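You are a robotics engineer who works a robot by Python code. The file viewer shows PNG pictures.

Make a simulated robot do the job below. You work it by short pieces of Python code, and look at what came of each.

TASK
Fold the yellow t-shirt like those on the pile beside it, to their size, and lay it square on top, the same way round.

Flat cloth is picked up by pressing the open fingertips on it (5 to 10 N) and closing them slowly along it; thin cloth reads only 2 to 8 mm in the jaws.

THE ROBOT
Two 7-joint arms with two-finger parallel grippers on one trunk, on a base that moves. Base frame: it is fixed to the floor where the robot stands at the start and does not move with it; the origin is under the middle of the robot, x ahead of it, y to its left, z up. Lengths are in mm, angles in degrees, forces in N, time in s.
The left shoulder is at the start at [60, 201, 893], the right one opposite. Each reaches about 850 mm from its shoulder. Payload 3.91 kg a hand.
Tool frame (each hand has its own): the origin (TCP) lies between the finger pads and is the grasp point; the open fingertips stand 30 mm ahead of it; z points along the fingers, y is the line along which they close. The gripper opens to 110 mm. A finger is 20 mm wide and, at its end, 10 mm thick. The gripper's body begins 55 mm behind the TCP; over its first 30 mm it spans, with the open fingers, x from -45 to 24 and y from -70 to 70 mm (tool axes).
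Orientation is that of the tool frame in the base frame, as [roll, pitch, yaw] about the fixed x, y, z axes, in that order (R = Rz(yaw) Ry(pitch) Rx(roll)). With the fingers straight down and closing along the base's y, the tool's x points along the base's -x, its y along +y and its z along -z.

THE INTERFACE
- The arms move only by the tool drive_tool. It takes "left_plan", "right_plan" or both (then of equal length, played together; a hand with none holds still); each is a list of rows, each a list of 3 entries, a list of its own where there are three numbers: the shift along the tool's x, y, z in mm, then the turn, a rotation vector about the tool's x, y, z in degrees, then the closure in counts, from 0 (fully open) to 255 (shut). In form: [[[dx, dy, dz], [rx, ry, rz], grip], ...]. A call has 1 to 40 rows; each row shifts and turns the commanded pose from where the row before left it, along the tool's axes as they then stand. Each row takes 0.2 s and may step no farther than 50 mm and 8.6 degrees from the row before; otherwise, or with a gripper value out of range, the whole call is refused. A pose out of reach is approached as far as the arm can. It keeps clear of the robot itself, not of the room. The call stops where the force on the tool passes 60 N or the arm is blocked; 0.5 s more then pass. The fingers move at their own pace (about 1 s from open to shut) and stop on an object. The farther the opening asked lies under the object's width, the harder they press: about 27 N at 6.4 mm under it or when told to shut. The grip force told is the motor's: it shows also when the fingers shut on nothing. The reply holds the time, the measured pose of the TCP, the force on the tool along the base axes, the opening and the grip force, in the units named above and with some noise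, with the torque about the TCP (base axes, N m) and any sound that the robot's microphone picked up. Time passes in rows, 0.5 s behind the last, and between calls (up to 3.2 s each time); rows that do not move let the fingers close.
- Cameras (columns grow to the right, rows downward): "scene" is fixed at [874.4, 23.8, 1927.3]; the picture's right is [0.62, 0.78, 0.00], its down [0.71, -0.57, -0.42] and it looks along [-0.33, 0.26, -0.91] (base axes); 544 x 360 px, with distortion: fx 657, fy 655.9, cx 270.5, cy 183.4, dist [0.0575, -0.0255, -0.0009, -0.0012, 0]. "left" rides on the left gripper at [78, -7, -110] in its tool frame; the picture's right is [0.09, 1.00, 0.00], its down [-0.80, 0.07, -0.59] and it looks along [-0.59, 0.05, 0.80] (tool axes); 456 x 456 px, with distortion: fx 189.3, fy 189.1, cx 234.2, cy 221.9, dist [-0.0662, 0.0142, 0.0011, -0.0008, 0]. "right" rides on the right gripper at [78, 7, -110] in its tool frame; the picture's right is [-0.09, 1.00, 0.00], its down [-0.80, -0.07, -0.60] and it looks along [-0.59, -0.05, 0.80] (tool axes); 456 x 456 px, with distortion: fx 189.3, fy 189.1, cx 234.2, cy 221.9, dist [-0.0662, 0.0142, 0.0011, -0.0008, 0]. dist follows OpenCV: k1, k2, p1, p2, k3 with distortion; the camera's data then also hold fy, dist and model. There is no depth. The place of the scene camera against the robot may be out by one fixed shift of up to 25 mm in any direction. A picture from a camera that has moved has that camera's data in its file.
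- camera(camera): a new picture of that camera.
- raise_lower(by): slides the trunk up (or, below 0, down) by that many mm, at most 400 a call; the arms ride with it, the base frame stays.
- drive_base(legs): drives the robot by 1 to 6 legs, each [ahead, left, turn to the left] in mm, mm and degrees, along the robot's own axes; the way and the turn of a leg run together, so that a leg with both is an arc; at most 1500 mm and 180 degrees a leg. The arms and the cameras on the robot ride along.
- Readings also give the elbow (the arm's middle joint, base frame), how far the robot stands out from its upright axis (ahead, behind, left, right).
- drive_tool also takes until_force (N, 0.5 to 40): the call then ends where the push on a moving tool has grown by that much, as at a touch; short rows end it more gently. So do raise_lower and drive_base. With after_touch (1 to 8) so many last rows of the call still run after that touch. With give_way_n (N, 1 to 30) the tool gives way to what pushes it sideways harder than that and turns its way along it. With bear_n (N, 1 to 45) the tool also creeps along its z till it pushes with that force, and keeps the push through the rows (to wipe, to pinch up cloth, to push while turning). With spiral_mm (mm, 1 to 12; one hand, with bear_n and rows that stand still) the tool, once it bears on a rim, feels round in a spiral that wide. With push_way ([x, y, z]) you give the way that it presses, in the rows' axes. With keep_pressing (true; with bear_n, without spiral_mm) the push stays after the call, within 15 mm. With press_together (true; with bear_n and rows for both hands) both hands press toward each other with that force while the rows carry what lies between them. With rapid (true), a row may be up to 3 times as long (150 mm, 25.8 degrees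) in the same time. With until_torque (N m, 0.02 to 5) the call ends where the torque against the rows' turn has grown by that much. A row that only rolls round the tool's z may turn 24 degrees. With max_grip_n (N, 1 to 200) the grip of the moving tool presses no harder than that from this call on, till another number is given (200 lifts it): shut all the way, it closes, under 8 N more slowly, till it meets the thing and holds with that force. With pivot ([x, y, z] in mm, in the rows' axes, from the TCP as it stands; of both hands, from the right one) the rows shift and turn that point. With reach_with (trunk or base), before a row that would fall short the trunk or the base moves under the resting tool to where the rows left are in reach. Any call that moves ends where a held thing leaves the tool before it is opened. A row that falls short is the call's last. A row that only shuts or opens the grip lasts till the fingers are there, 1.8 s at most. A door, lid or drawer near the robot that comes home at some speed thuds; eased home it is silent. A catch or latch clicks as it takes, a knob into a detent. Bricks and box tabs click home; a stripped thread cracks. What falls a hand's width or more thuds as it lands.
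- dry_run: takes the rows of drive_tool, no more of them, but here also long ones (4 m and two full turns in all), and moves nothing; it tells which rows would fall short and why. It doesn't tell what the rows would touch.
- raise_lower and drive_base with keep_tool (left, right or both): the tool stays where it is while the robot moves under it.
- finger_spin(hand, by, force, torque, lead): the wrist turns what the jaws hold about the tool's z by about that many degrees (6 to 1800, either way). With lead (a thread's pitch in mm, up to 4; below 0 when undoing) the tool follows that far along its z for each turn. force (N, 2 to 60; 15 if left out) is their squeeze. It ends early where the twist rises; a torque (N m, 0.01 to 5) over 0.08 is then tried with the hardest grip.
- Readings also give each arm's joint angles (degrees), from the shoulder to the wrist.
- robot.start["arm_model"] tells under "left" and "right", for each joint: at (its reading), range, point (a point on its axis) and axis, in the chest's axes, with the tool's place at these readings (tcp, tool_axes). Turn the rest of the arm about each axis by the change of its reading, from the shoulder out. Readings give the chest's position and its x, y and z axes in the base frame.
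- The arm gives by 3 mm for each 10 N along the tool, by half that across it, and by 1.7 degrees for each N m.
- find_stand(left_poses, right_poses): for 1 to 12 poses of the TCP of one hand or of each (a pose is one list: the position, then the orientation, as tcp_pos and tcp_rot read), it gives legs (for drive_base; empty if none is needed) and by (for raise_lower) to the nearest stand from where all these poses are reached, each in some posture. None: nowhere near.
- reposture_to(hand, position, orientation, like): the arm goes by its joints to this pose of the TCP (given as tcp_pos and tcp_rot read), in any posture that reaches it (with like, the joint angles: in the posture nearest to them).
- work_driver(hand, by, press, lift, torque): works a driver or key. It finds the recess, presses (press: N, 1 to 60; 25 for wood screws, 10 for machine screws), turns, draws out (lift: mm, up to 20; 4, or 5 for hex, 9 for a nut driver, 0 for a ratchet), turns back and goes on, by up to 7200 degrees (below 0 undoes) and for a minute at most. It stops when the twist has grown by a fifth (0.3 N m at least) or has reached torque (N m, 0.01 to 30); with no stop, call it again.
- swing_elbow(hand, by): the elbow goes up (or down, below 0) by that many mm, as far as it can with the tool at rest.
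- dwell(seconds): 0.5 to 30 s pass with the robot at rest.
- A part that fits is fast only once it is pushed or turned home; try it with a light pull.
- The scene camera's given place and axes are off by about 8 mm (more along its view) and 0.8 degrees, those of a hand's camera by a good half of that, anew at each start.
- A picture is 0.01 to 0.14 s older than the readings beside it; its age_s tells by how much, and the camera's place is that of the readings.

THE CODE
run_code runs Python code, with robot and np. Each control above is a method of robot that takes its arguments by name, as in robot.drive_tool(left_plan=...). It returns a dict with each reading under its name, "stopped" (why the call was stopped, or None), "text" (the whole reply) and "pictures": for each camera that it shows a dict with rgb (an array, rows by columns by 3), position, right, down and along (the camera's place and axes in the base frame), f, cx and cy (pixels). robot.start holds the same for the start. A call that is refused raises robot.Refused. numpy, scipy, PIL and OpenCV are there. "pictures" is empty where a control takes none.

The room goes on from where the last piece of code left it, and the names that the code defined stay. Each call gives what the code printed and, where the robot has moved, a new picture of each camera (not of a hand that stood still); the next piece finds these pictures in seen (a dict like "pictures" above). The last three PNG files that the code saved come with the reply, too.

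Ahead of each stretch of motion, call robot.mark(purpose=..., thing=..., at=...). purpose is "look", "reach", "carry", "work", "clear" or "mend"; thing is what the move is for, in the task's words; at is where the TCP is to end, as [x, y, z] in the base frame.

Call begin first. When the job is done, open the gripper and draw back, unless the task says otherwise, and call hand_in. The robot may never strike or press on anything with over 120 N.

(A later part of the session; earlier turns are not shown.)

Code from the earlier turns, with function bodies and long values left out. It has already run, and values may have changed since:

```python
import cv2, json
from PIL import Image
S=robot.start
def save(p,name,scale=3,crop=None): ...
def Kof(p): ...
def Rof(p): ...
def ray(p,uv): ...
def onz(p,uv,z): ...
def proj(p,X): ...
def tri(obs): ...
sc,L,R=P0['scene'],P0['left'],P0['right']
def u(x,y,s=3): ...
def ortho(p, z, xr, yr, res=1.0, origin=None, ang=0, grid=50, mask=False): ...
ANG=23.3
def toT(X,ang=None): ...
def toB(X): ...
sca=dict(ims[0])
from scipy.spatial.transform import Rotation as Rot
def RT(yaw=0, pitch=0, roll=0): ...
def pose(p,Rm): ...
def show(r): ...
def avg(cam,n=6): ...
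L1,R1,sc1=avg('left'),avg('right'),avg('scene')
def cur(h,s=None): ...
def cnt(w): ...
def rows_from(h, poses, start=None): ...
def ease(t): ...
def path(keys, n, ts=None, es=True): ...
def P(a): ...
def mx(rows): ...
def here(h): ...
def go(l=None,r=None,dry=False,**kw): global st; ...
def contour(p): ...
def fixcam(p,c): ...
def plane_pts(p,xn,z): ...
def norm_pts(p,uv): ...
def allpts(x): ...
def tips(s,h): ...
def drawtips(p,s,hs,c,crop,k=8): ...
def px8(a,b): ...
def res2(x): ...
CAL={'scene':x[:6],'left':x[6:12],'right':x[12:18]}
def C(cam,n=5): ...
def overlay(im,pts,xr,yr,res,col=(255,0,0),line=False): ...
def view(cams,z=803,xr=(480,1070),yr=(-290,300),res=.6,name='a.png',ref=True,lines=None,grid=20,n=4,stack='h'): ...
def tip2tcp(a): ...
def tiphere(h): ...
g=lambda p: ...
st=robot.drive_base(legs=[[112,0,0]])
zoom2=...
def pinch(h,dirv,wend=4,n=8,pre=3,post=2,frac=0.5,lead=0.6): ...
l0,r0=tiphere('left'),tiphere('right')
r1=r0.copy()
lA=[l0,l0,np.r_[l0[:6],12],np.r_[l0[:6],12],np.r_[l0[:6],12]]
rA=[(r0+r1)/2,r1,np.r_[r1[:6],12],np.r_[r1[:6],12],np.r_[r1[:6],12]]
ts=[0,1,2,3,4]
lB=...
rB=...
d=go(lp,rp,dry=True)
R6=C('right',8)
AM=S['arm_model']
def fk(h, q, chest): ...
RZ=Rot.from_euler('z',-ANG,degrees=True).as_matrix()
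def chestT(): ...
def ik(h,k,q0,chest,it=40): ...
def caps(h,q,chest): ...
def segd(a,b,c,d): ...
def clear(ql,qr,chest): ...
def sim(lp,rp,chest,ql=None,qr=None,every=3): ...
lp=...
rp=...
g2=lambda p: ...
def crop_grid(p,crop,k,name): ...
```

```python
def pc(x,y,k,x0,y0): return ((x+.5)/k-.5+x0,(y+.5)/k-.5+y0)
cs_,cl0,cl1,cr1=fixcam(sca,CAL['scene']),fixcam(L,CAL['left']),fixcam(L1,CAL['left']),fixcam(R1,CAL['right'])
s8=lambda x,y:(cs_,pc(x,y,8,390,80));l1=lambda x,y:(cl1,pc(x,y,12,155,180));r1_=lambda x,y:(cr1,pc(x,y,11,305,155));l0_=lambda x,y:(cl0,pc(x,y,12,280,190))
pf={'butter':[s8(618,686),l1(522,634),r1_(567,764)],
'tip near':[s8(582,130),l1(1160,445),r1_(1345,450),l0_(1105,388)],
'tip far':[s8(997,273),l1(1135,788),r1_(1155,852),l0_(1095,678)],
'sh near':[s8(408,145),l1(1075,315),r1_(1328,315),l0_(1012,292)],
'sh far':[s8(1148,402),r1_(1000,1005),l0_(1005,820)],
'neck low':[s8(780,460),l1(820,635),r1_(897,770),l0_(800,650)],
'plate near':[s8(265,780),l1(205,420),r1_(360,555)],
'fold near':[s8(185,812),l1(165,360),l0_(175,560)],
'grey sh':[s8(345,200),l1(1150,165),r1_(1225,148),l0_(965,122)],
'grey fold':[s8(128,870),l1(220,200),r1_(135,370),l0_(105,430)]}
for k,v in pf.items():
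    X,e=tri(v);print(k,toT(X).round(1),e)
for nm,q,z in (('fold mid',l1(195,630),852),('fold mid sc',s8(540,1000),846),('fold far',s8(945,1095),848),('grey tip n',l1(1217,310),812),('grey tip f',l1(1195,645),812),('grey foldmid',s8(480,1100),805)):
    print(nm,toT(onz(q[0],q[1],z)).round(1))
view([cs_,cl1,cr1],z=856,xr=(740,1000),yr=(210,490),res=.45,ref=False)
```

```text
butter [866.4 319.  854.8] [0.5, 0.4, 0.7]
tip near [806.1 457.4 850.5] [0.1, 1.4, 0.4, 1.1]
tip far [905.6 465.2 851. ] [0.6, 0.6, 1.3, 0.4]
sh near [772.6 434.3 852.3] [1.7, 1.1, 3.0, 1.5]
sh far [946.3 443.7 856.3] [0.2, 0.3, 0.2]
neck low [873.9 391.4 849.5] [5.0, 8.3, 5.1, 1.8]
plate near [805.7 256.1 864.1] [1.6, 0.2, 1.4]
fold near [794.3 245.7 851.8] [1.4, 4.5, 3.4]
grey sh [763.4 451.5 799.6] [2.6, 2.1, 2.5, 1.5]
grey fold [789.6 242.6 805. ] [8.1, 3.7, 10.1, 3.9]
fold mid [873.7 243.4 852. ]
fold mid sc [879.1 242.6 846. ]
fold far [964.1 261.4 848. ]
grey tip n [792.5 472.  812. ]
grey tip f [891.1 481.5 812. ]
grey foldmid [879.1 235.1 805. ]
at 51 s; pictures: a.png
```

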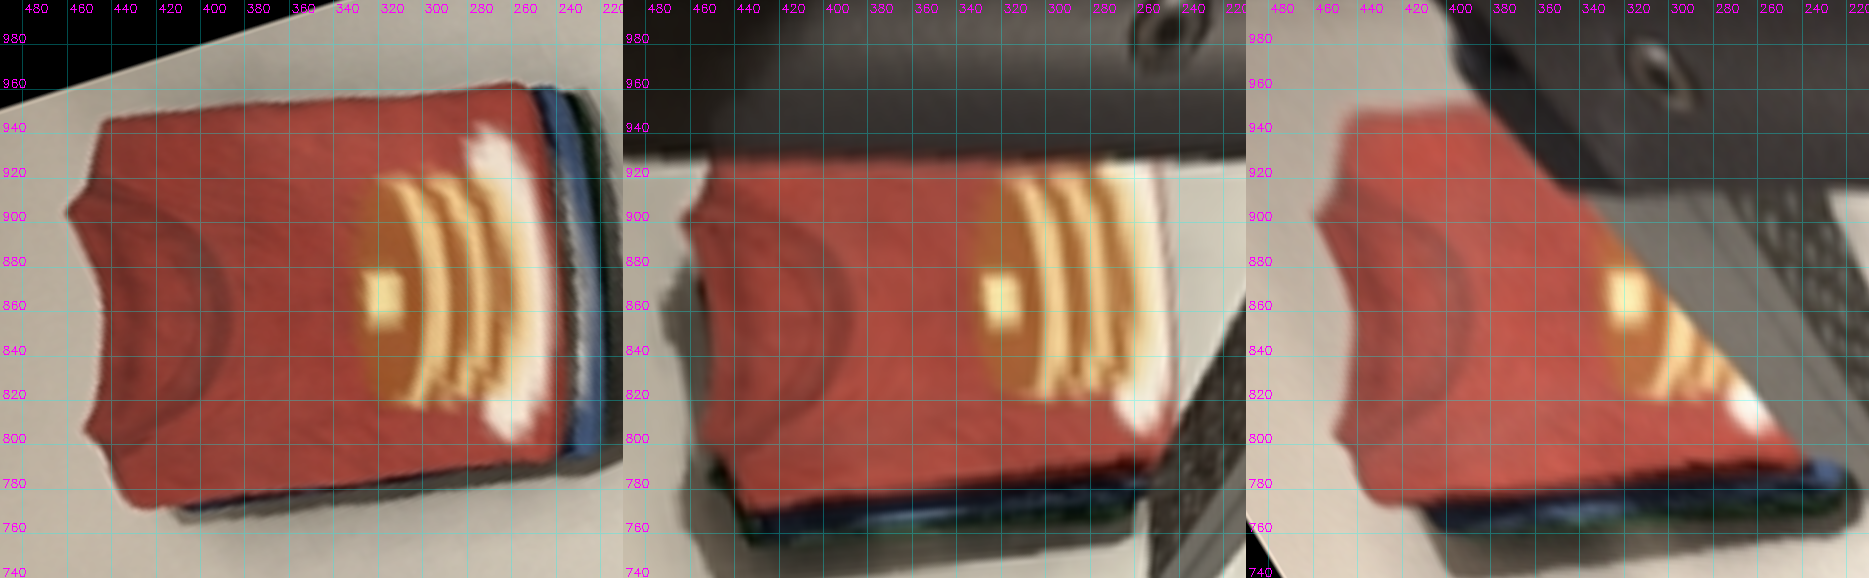

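```python
def trial(pl,pr,show_sim=False):
    l1_=tip2tcp(path([tiphere('left'),[800,-70,905,-140,pl,0,46],[835,-205,870,-176,pl,0,46],[835,-225,835,-180,pl,0,46]],14))
    r1=tip2tcp(path([tiphere('right'),[705,-240,880,45,pr*.7,0,46],[695,-230,862,5,pr,0,46],[696,-225,835,0,pr,0,46]],14))
    l2=tip2tcp(path([[835,-225,835,-180,pl,0,46],[835,-225,805,-180,pl,0,46],[835,-205,805,-180,pl,0,0],[838,-42,955,-180,pl,0,0],[840,115,822,-180,pl,-10,0],[840,185,820,-180,pl,0,40]],22))
    r2=tip2tcp(path([[696,-225,835,0,pr,0,46],[696,-225,805,0,pr,0,46],[696,-205,805,0,pr,0,0],[699,-42,955,0,pr,0,0],[701,115,822,0,pr,-10,0],[701,185,820,0,pr,0,40]],22))
    print(pl,pr);go(np.vstack([l1_,l2]),np.vstack([r1,r2]),dry=True)
    if show_sim: sim(np.vstack([l1_,l2]),np.vstack([r1,r2]),chestT())
    return l1_,r1
trial(0,0,True);trial(0,8,True);trial(5,15)
```

```text
0 0
max step {'left_plan': (np.float64(37.8), np.float64(9.9)), 'right_plan': (np.float64(37.0), np.float64(8.8))}
every row is in reach
0 err 0 0 (170, 'wrist', 'wrist') [-30  51   1 113 -35  32 -30] [  4  35 -15 116 -25  27 -81]
3 err 0 0 (121, 'wrist', 'wrist') [-26  56   9  99 -37  44 -49] [  0  34 -20 119 -20  24 -67]
6 err 0 0 (62, 'wrist', 'wrist') [-26  67  17  78 -40  57 -75] [ -5  34 -27 122 -12  21 -49]
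9 err 0 0 (15, 'wrist', 'wrist') [ -33   85   24   47  -43   70 -106] [-10  37 -32 123  -2  19 -32]
12 err 0 0 (1, 'fore', 'wrist') [ -40  102   27   18  -43   78 -125] [-10  42 -32 124   6  15 -22]
15 err 15 0 (-22, 'fore', 'wrist') [ -44  113   28    2  -42   81 -132] [ -4  50 -28 121   8   8 -22]
18 err 0 0 (8, 'fore', 'wrist') [ -32   94   25   40  -46   67 -121] [-16  51 -29 124  13   8 -16]
21 err 0 0 (14, 'fore', 'wrist') [ -26   77   25   59  -45   67 -119] [-40  43 -39 125  14  23  -5]
24 err 0 0 (15, 'fore', 'wrist') [ -19   65   26   71  -44   68 -121] [-58  41 -44 121  14  36   8]
27 err 0 0 (13, 'wrist', 'wrist') [  -7   62   25   84  -47   53 -124] [-61  57 -37 113  20  33  16]
30 err 0 0 (11, 'wrist', 'wrist') [   5   65   23   90  -51   41 -131] [-65  75 -34  99  23  36  26]
33 err 0 0 (11, 'wrist', 'wrist') [   9   62   20   92  -53   42 -134] [-66  78 -31  92  26  38  29]
35 err 0 0 (11, 'wrist', 'wrist') [   7   61   17   92  -55   44 -133] [-64  77 -28  91  28  35  28]
0 8
max step {'left_plan': (np.float64(37.8), np.float64(9.9)), 'right_plan': (np.float64(37.0), np.float64(8.8))}
every row is in reach
0 err 0 0 (169, 'wrist', 'wrist') [-30  51   1 113 -35  32 -30] [  4  35 -15 116 -25  26 -81]
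3 err 0 0 (122, 'wrist', 'wrist') [-26  56   9  99 -37  44 -49] [  0  33 -21 121 -21  19 -67]
6 err 0 0 (74, 'wrist', 'wrist') [-26  67  17  78 -40  57 -75] [ -5  33 -28 126 -12  13 -50]
9 err 0 0 (43, 'wrist', 'wrist') [ -33   85   24   47  -43   70 -106] [ -7  34 -31 129  -1   7 -36]
12 err 0 0 (27, 'fore', 'wrist') [ -40  102   27   18  -43   78 -125] [ -5  39 -28 130   8   2 -27]
15 err 15 0 (3, 'fore', 'wrist') [ -44  113   28    2  -42   81 -132] [  2  47 -22 127   9  -6 -26]
18 err 0 0 (36, 'fore', 'wrist') [ -32   94   25   40  -46   67 -121] [-11  49 -24 130  16  -6 -22]
21 err 0 0 (41, 'fore', 'wrist') [ -26   77   25   59  -45   67 -119] [-43  42 -40 132  24  11 -14]
24 err 0 0 (41, 'fore', 'wrist') [ -19   65   26   71  -44   68 -121] [-67  42 -52 127  24  27   0]
27 err 0 0 (48, 'wrist', 'wrist') [  -7   62   25   84  -47   53 -124] [-70  60 -43 119  32  24   9]
30 err 0 0 (46, 'wrist', 'wrist') [   5   65   23   90  -51   41 -131] [-75  78 -40 104  35  29  20]
33 err 0 0 (40, 'upper', 'fore') [   9   62   20   92  -53   42 -134] [-76  81 -38  97  37  32  24]
35 err 0 0 (41, 'upper', 'fore') [   7   61   17   92  -55   44 -133] [-74  80 -35  96  39  29  22]
5 15
max step {'left_plan': (np.float64(37.8), np.float64(9.9)), 'right_plan': (np.float64(37.0), np.float64(8.9))}
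every row is in reach
at 51 s; pictures: scene
```

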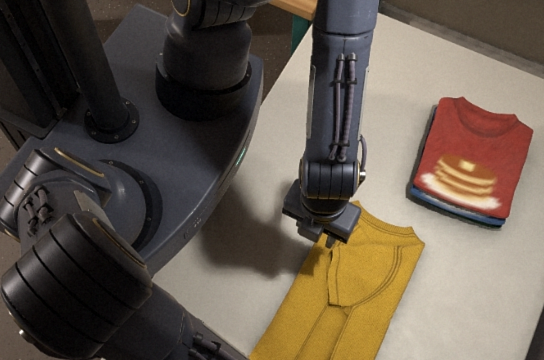

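```python
PL,PR=3,15
lp=tip2tcp(path([tiphere('left'),[800,-70,900,-135,2,0,46],[835,-200,865,-175,PL,0,46],[835,-224,832,-180,PL,0,46]],17,ts=[0,1,1.9,2.3]))
rp=tip2tcp(path([tiphere('right'),[703,-240,875,45,11,0,46],[697,-228,852,6,PR,0,46],[698,-224,832,0,PR,0,46]],17,ts=[0,1,1.9,2.3]))
sim(lp,rp,chestT(),every=4)
d=go(lp,rp,dry=True)
if 'every row' in d['text']:
    robot.mark(purpose='reach',thing='hem of the yellow t-shirt',at=[float(a) for a in toB(lp[-1,:3])])
    go(lp,rp)
    L3,R3=C('left'),C('right');save(L3,'b.png',3,(0,0,456,330));save(R3,'c.png',3,(0,0,456,330))
    view([L3,R3],z=806,xr=(640,900),yr=(-290,-130),res=.25,name='a.png',grid=10,ref=False)
```

```text
0 err 0 0 (168, 'wrist', 'wrist') [-31  51   1 113 -35  31 -29] [  4  34 -15 117 -25  25 -81]
4 err 0 0 (108, 'wrist', 'wrist') [-28  58  10  94 -37  45 -51] [ -2  33 -24 126 -21  12 -64]
8 err 0 0 (66, 'wrist', 'wrist') [-30  73  19  68 -42  59 -82] [ -3  33 -28 132  -7  -1 -47]
12 err 0 0 (57, 'wrist', 'wrist') [ -37   92   25   36  -45   71 -115] [  3  37 -22 134   6 -10 -33]
16 err 0 0 (38, 'fore', 'wrist') [ -41  102   26   21  -45   74 -124] [  6  41 -18 133   8 -14 -29]
max step {'left_plan': (np.float64(30.7), np.float64(9.2)), 'right_plan': (np.float64(6.2), np.float64(8.8))}
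every row is in reach
max step {'left_plan': (np.float64(30.7), np.float64(9.2)), 'right_plan': (np.float64(6.2), np.float64(8.8))}
Traceback (most recent call last):
  File "code31", line 9, in <module>
    go(lp,rp)
    ~~^^^^^^^
  File "code8", line 38, in go
    st=robot.drive_tool(**a,**kw)
Refused: row 9 steps farther than a row can; nothing moved
at 51 s; pictures: scene
```

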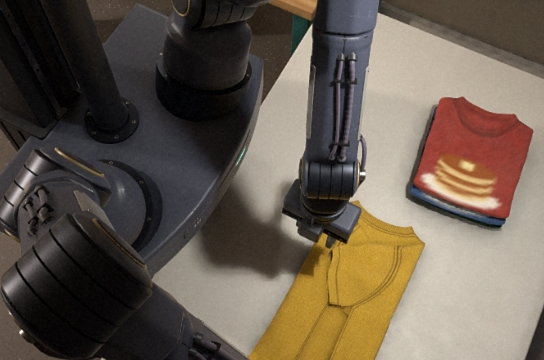

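```python
lp=tip2tcp(path([tiphere('left'),[800,-70,900,-135,2,0,46],[835,-200,865,-175,PL,0,46],[835,-224,832,-180,PL,0,46]],20,ts=[0,1,1.9,2.3]))
rp=tip2tcp(path([tiphere('right'),[703,-240,875,45,11,0,46],[697,-228,852,6,PR,0,46],[698,-224,832,0,PR,0,46]],20,ts=[0,1,1.9,2.3]))
robot.mark(purpose='reach',thing='hem of the yellow t-shirt',at=[float(a) for a in toB(lp[-1,:3])])
go(lp,rp)
L3,R3=C('left'),C('right');save(L3,'b.png',3,(0,0,456,330));save(R3,'c.png',3,(0,0,456,330))
view([L3,R3],z=806,xr=(640,900),yr=(-290,-130),res=.25,name='a.png',grid=10,ref=False)
```

```text
max step {'left_plan': (np.float64(25.9), np.float64(7.8)), 'right_plan': (np.float64(5.3), np.float64(7.6))}
left T [ 832.4 -224.6  861.7] rot [-179.9, -3.2, 23.4] F [-0.2, -0.2, 0.1] w 46.5 g 0.1 q [-40.6, 101.3, 24.3, 22.2, -43.9, 73.2, -122.7]
right T [ 689.8 -223.4  861.7] rot [180.0, 14.6, -156.7] F [0.0, 0.0, 0.0] w 47.3 g 0.0 q [4.8, 40.9, -18.9, 133.3, 7.9, -13.3, -27.9]
stopped None t 55.2 base [293.2, 182.1, 23.3] chest [294.7, 182.3, 1137.2] trunk [-581.0, 9.0]
["left joints allow a turn about the tool's z of: [50.0, -300.0]", "right joints allow a turn about the tool's z of: [320.0, -240.0]"]
at 55 s; pictures: scene, right, left, b.png, c.png, a.png
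```

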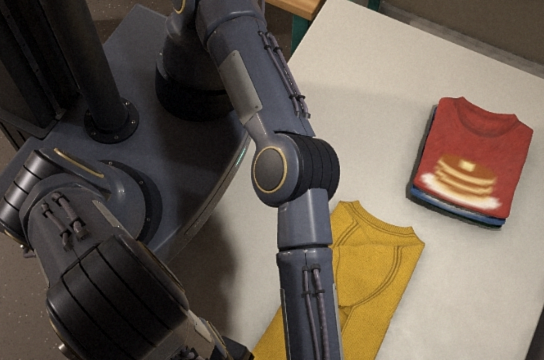

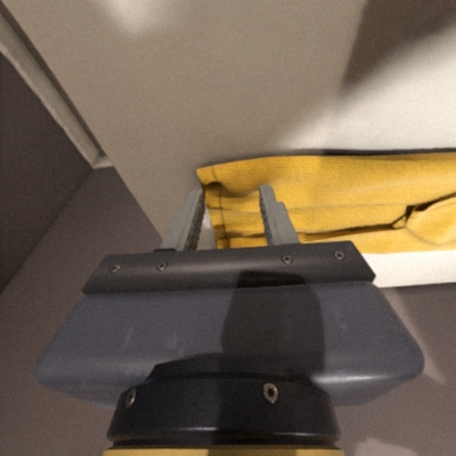

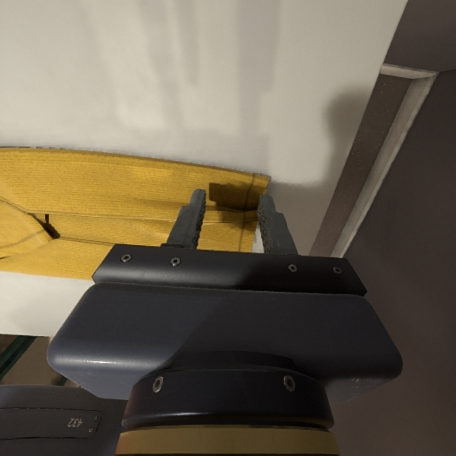

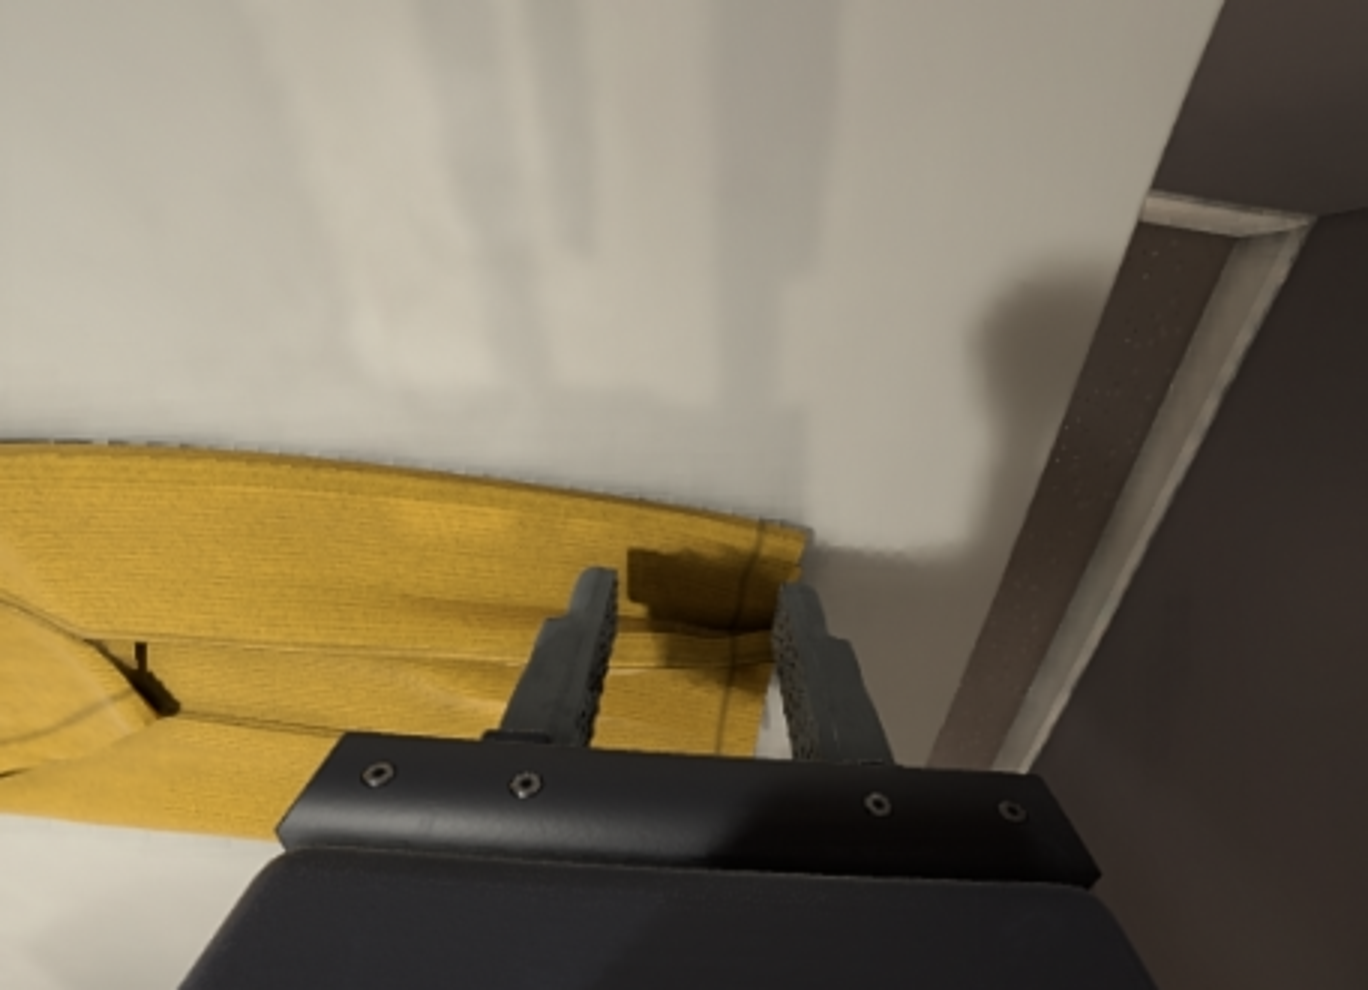

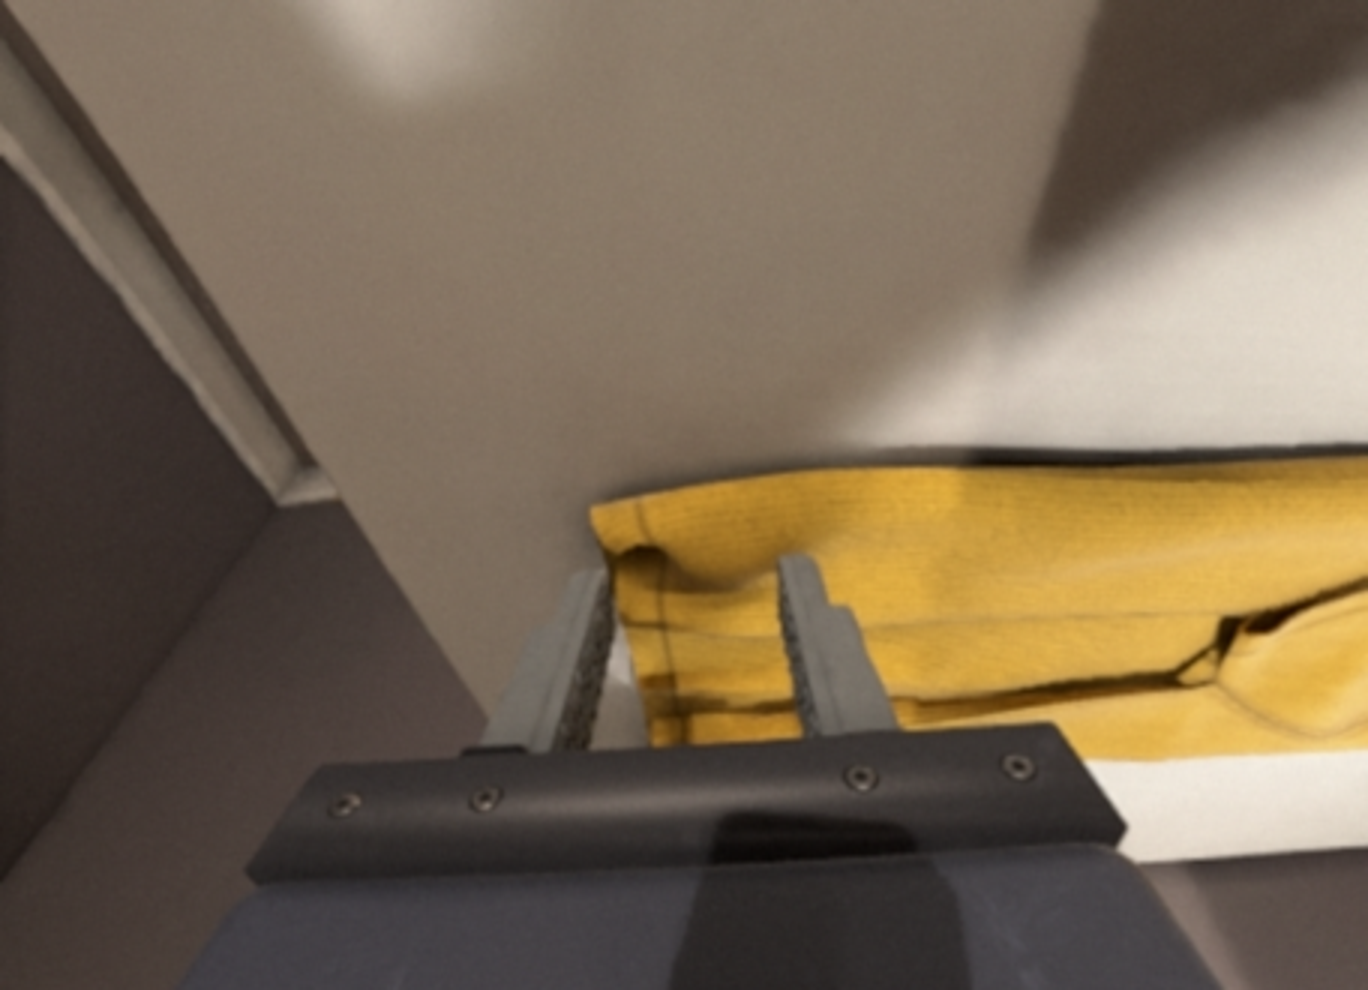

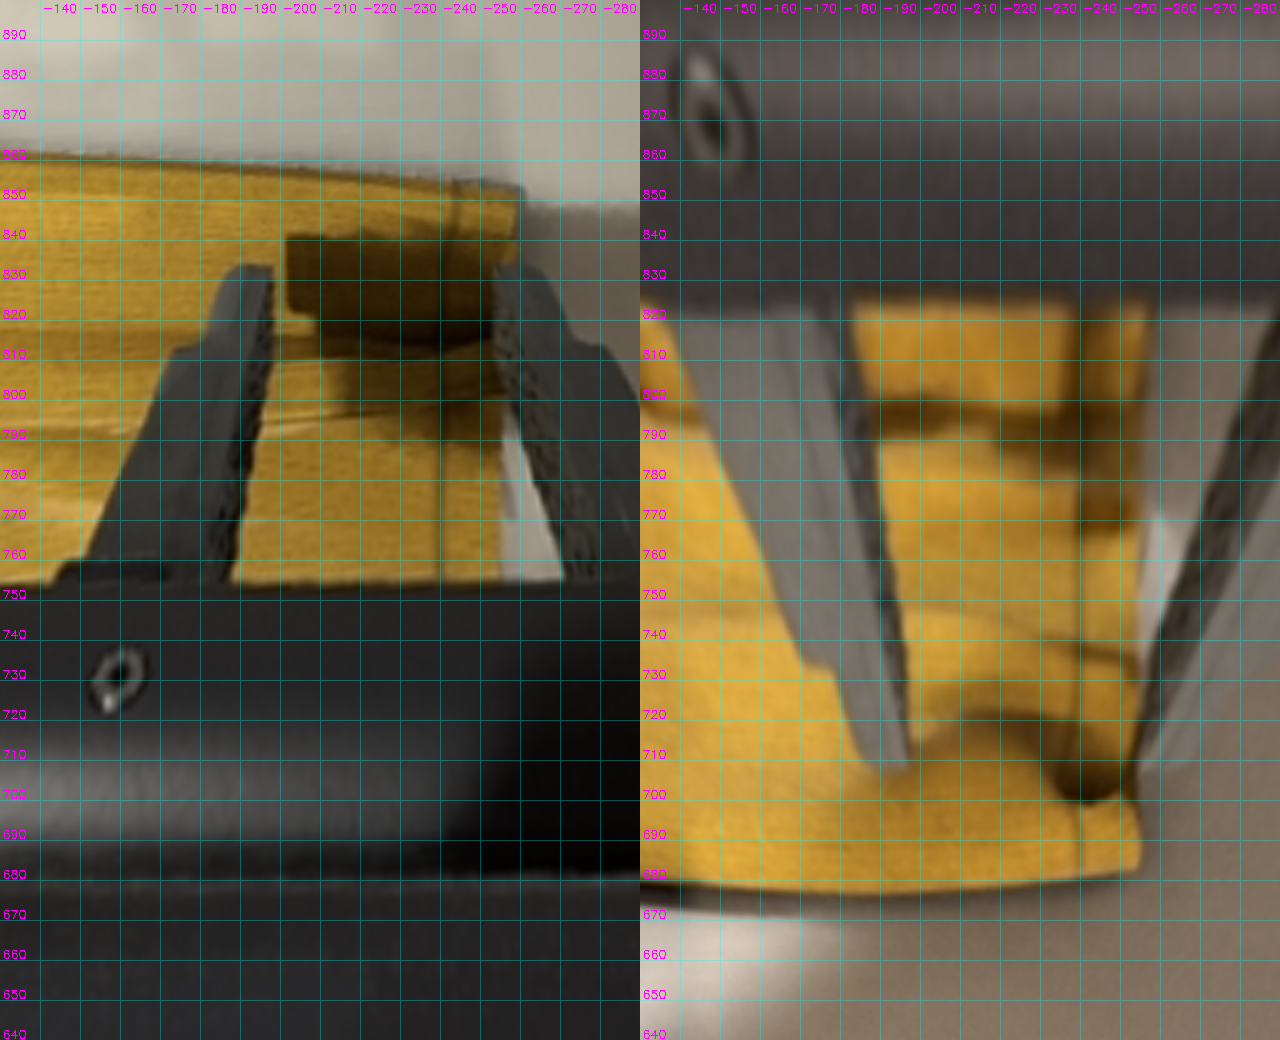

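```python
robot.mark(purpose='reach',thing='hem of the yellow t-shirt',at=[float(a) for a in toB([834,-223,835])])
lp=tip2tcp(path([tiphere('left'),[836,-223,798,-180,PL,0,46]],6,es=False))
rp=tip2tcp(path([tiphere('right'),[699,-222,800.5,0,PR,0,47]],6,es=False))
go(lp,rp,until_force=3)
L3,R3=C('left'),C('right');zoom2(L3,R3,'b.png')
robot.mark(purpose='work',thing='pinch the hem of the yellow t-shirt',at=[float(a) for a in toB([834,-203,834])])
go(pinch('left',(0,1),wend=6,n=10,pre=4),pinch('right',(0,1),wend=6,n=10,pre=4),bear_n=7)
L3,R3=C('left'),C('right');zoom2(L3,R3)
view(['scene'],z=805,res=.5,xr=(600,960),yr=(-200,260),ref=False,name='c.png')
```

```text
max step {'left_plan': (np.float64(5.6), np.float64(0.2)), 'right_plan': (np.float64(5.4), np.float64(0.4))}
left T [ 834.1 -223.7  835.6] rot [179.9, -2.7, 23.4] F [-0.3, -0.3, 2.6] w 46.5 g 0.4 q [-40.6, 105.6, 24.3, 17.3, -43.4, 72.8, -124.8]
right T [ 691.  -222.7  836.1] rot [179.6, 14.9, -156.8] F [0.2, -0.3, 1.4] w 47.3 g 0.1 q [10.2, 45.9, -14.8, 131.5, 8.2, -17.6, -29.7]
stopped stopped in row 6 (left hand): the force on the tool changed by as much as was asked; the commanded pose now lies on the row's line, as far along as the tool got t 57.1 base [293.2, 182.1, 23.3] chest [294.5, 182.3, 1137.2] trunk [-582.0, 8.0]
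["left joints allow a turn about the tool's z of: [40.0, -300.0]", "right joints allow a turn about the tool's z of: [320.0, -230.0]", "stopped in row 6 (left hand): the force on the tool changed by as much as was asked; the commanded pose now lies on the row's line, as far along as the tool got"]
max step {'left_plan': (np.float64(3.7), np.float64(0.3)), 'right_plan': (np.float64(3.8), np.float64(0.4))}
left T [ 834.5 -203.9  834.9] rot [179.6, -3.2, 23.3] F [0.2, -2.1, 6.7] w 6.7 g 14.9 q [-36.9, 99.6, 22.6, 30.7, -44.6, 66.9, -121.0]
right T [ 690.8 -202.1  835.2] rot [-179.8, 15.3, -156.8] F [-0.2, -0.9, 6.8] w 8.7 g 17.6 q [5.6, 48.1, -15.0, 132.6, 11.8, -20.5, -28.4]
stopped None t 65.3 base [293.2, 182.1, 23.3] chest [294.1, 182.4, 1137.3] trunk [-582.0, 8.0]
["left joints allow a turn about the tool's z of: [50.0, -300.0]", "right joints allow a turn about the tool's z of: [310.0, -200.0]"]
at 65 s; pictures: scene, right, left, b.png, a.png, c.png
```

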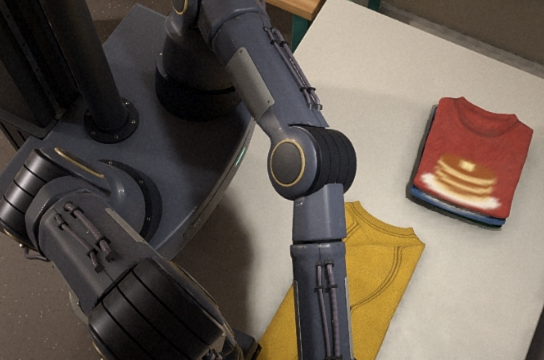

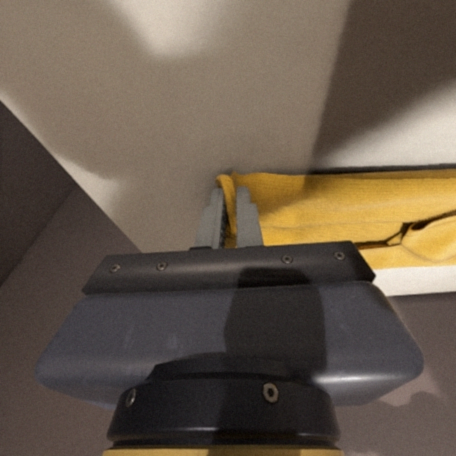

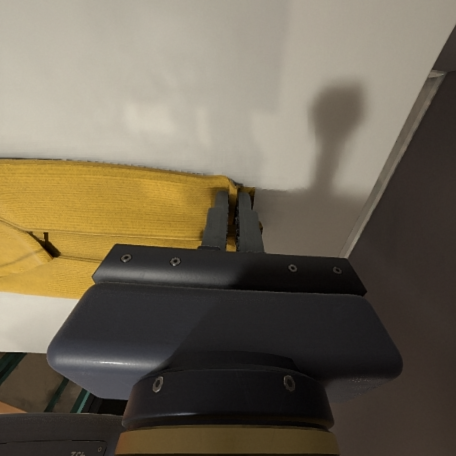

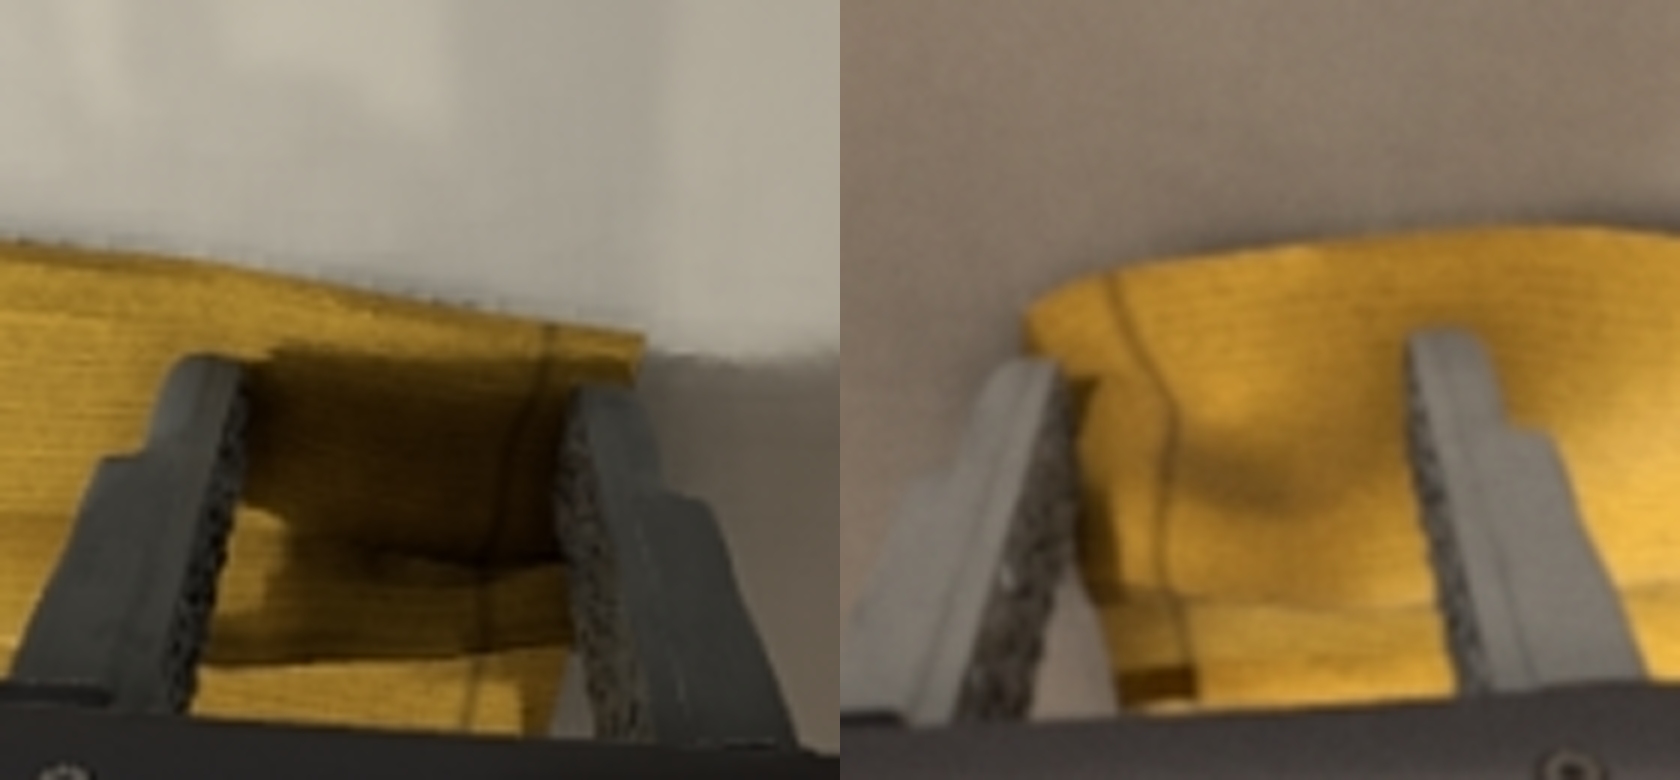

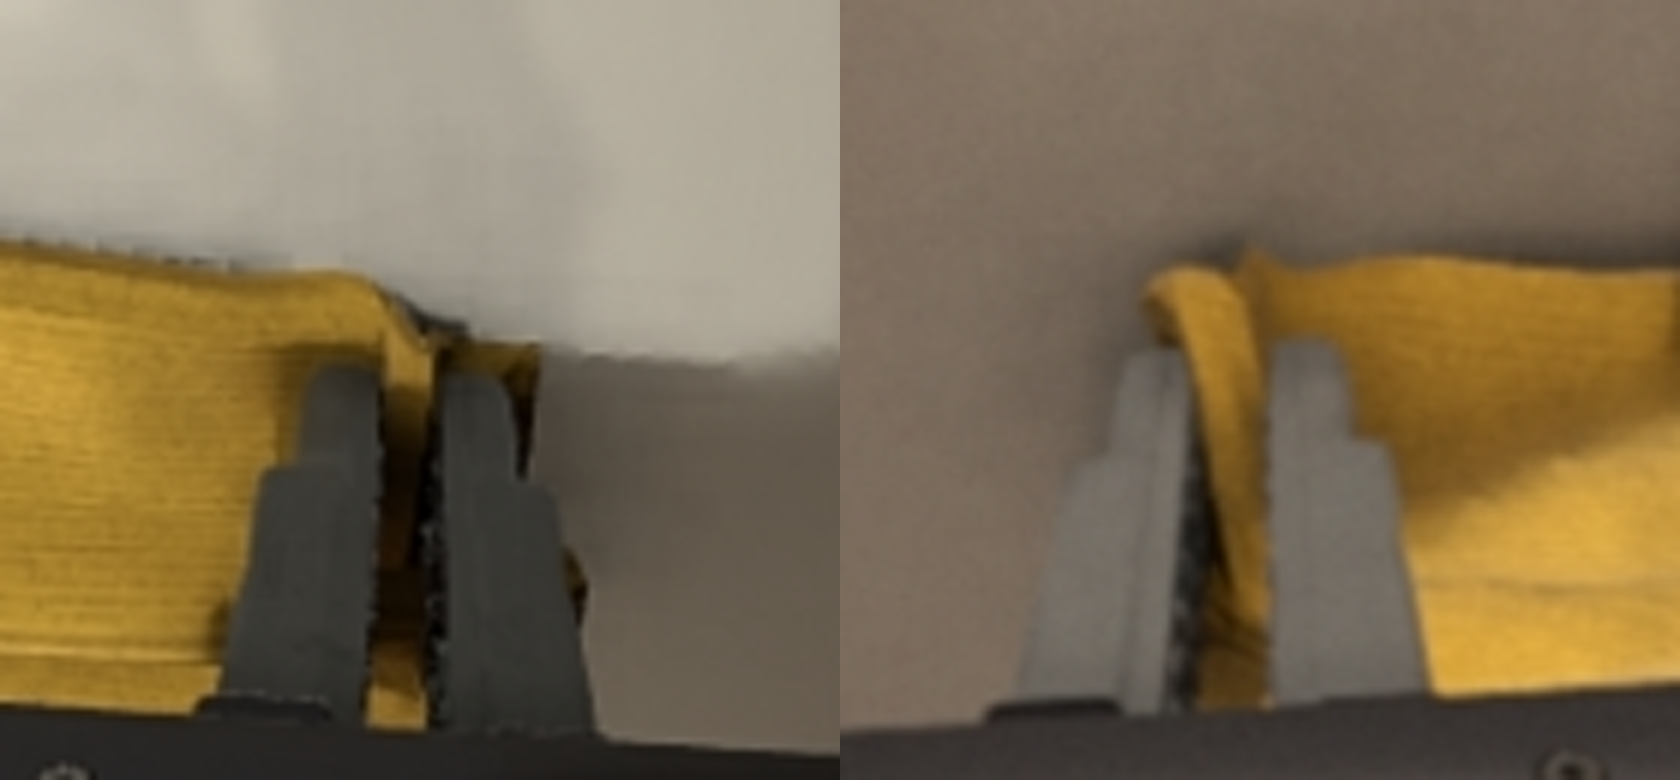

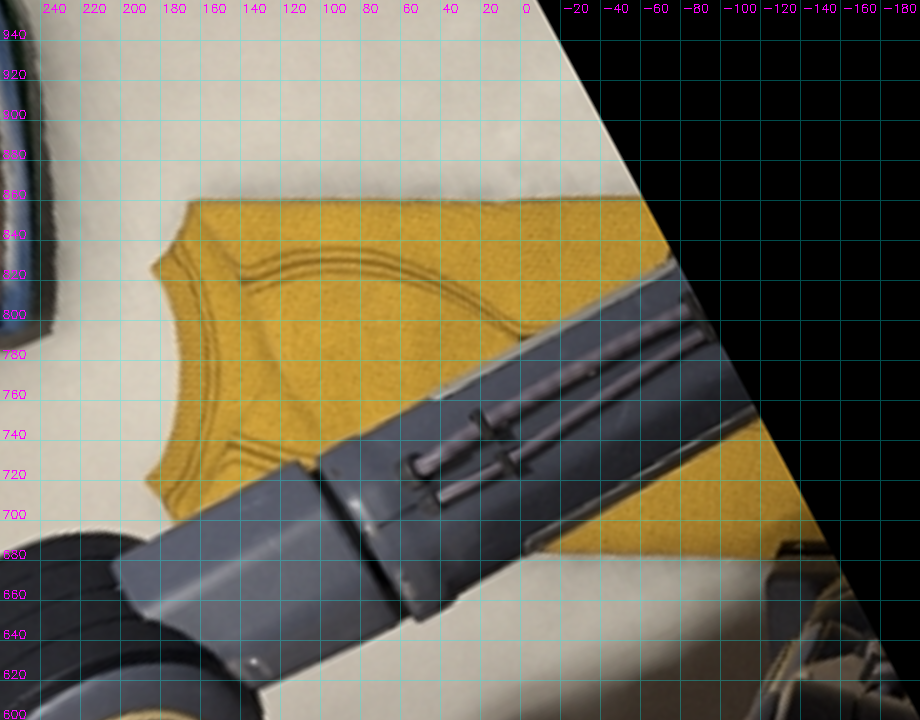

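```python
ts=[0,1,2,3,4]
lp=tip2tcp(path([tiphere('left'),[838,-133,888,-180,PL,0,0],[840,-45,956,-180,2,-4,0],[843,42,898,-180,1,-9,0],[844,108,825,-180,0,-12,0]],24,ts))
rp=tip2tcp(path([tiphere('right'),[700,-132,889,0,PR,0,0],[701,-45,957,0,14,-4,0],[704,42,899,0,12,-9,0],[705,108,827,0,10,-12,0]],24,ts))
sim(lp,rp,chestT(),every=4)
d=go(lp,rp,dry=True)
if 'every row' in d['text']:
    robot.mark(purpose='work',thing='fold the yellow t-shirt in half',at=[float(a) for a in toB(lp[-1,:3])])
    go(lp,rp)
    L3,R3=C('left'),C('right');save(L3,'b.png',3,(0,0,456,330));save(R3,'c.png',3,(0,0,456,330))
    view(['scene',L3,R3],z=810,xr=(640,900),yr=(-80,220),res=.5,name='a.png',grid=20,ref=False)
```

```text
0 err 0 0 (45, 'fore', 'wrist') [ -37   99   23   32  -45   67 -121] [  4  47 -15 133  13 -19 -28]
4 err 0 0 (50, 'fore', 'wrist') [ -33   87   22   48  -45   65 -118] [-13  41 -22 136  23 -12 -28]
8 err 0 0 (53, 'fore', 'wrist') [ -27   73   23   64  -44   64 -118] [-51  40 -45 136  38   5 -24]
12 err 0 0 (55, 'fore', 'wrist') [ -16   61   25   78  -43   59 -123] [-80  54 -60 128  39  26  -7]
16 err 0 0 (58, 'fore', 'wrist') [  -3   60   24   87  -45   48 -129] [-82  70 -52 116  44  30   5]
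20 err 0 0 (39, 'upper', 'fore') [   4   62   23   90  -47   41 -134] [-82  81 -49 106  45  34  12]
23 err 0 0 (25, 'upper', 'fore') [   8   64   22   90  -48   39 -136] [-82  86 -47 101  46  36  16]
max step {'left_plan': (np.float64(26.4), np.float64(1.2)), 'right_plan': (np.float64(26.2), np.float64(1.2))}
every row is in reach
max step {'left_plan': (np.float64(26.4), np.float64(1.2)), 'right_plan': (np.float64(26.2), np.float64(1.2))}
left T [844.7 115.1 853.8] rot [168.4, 0.0, 23.2] F [-0.7, 0.0, 0.8] w 6.7 g 13.6 q [6.6, 63.5, 21.3, 90.1, -47.6, 38.7, -136.0]
right T [699.9 114.7 853.2] rot [-167.9, 9.8, -154.4] F [-0.1, -0.1, 0.6] w 8.4 g 16.7 q [-81.2, 84.4, -45.8, 101.7, 43.5, 34.0, 16.7]
stopped None t 71.2 base [293.2, 182.1, 23.3] chest [293.4, 184.8, 1137.2] trunk [-582.0, 8.0]
["left joints allow a turn about the tool's z of: [40.0, -160.0]", "right joints allow a turn about the tool's z of: [40.0, -270.0]"]
at 71 s; pictures: scene, right, left, b.png, c.png, a.png
```

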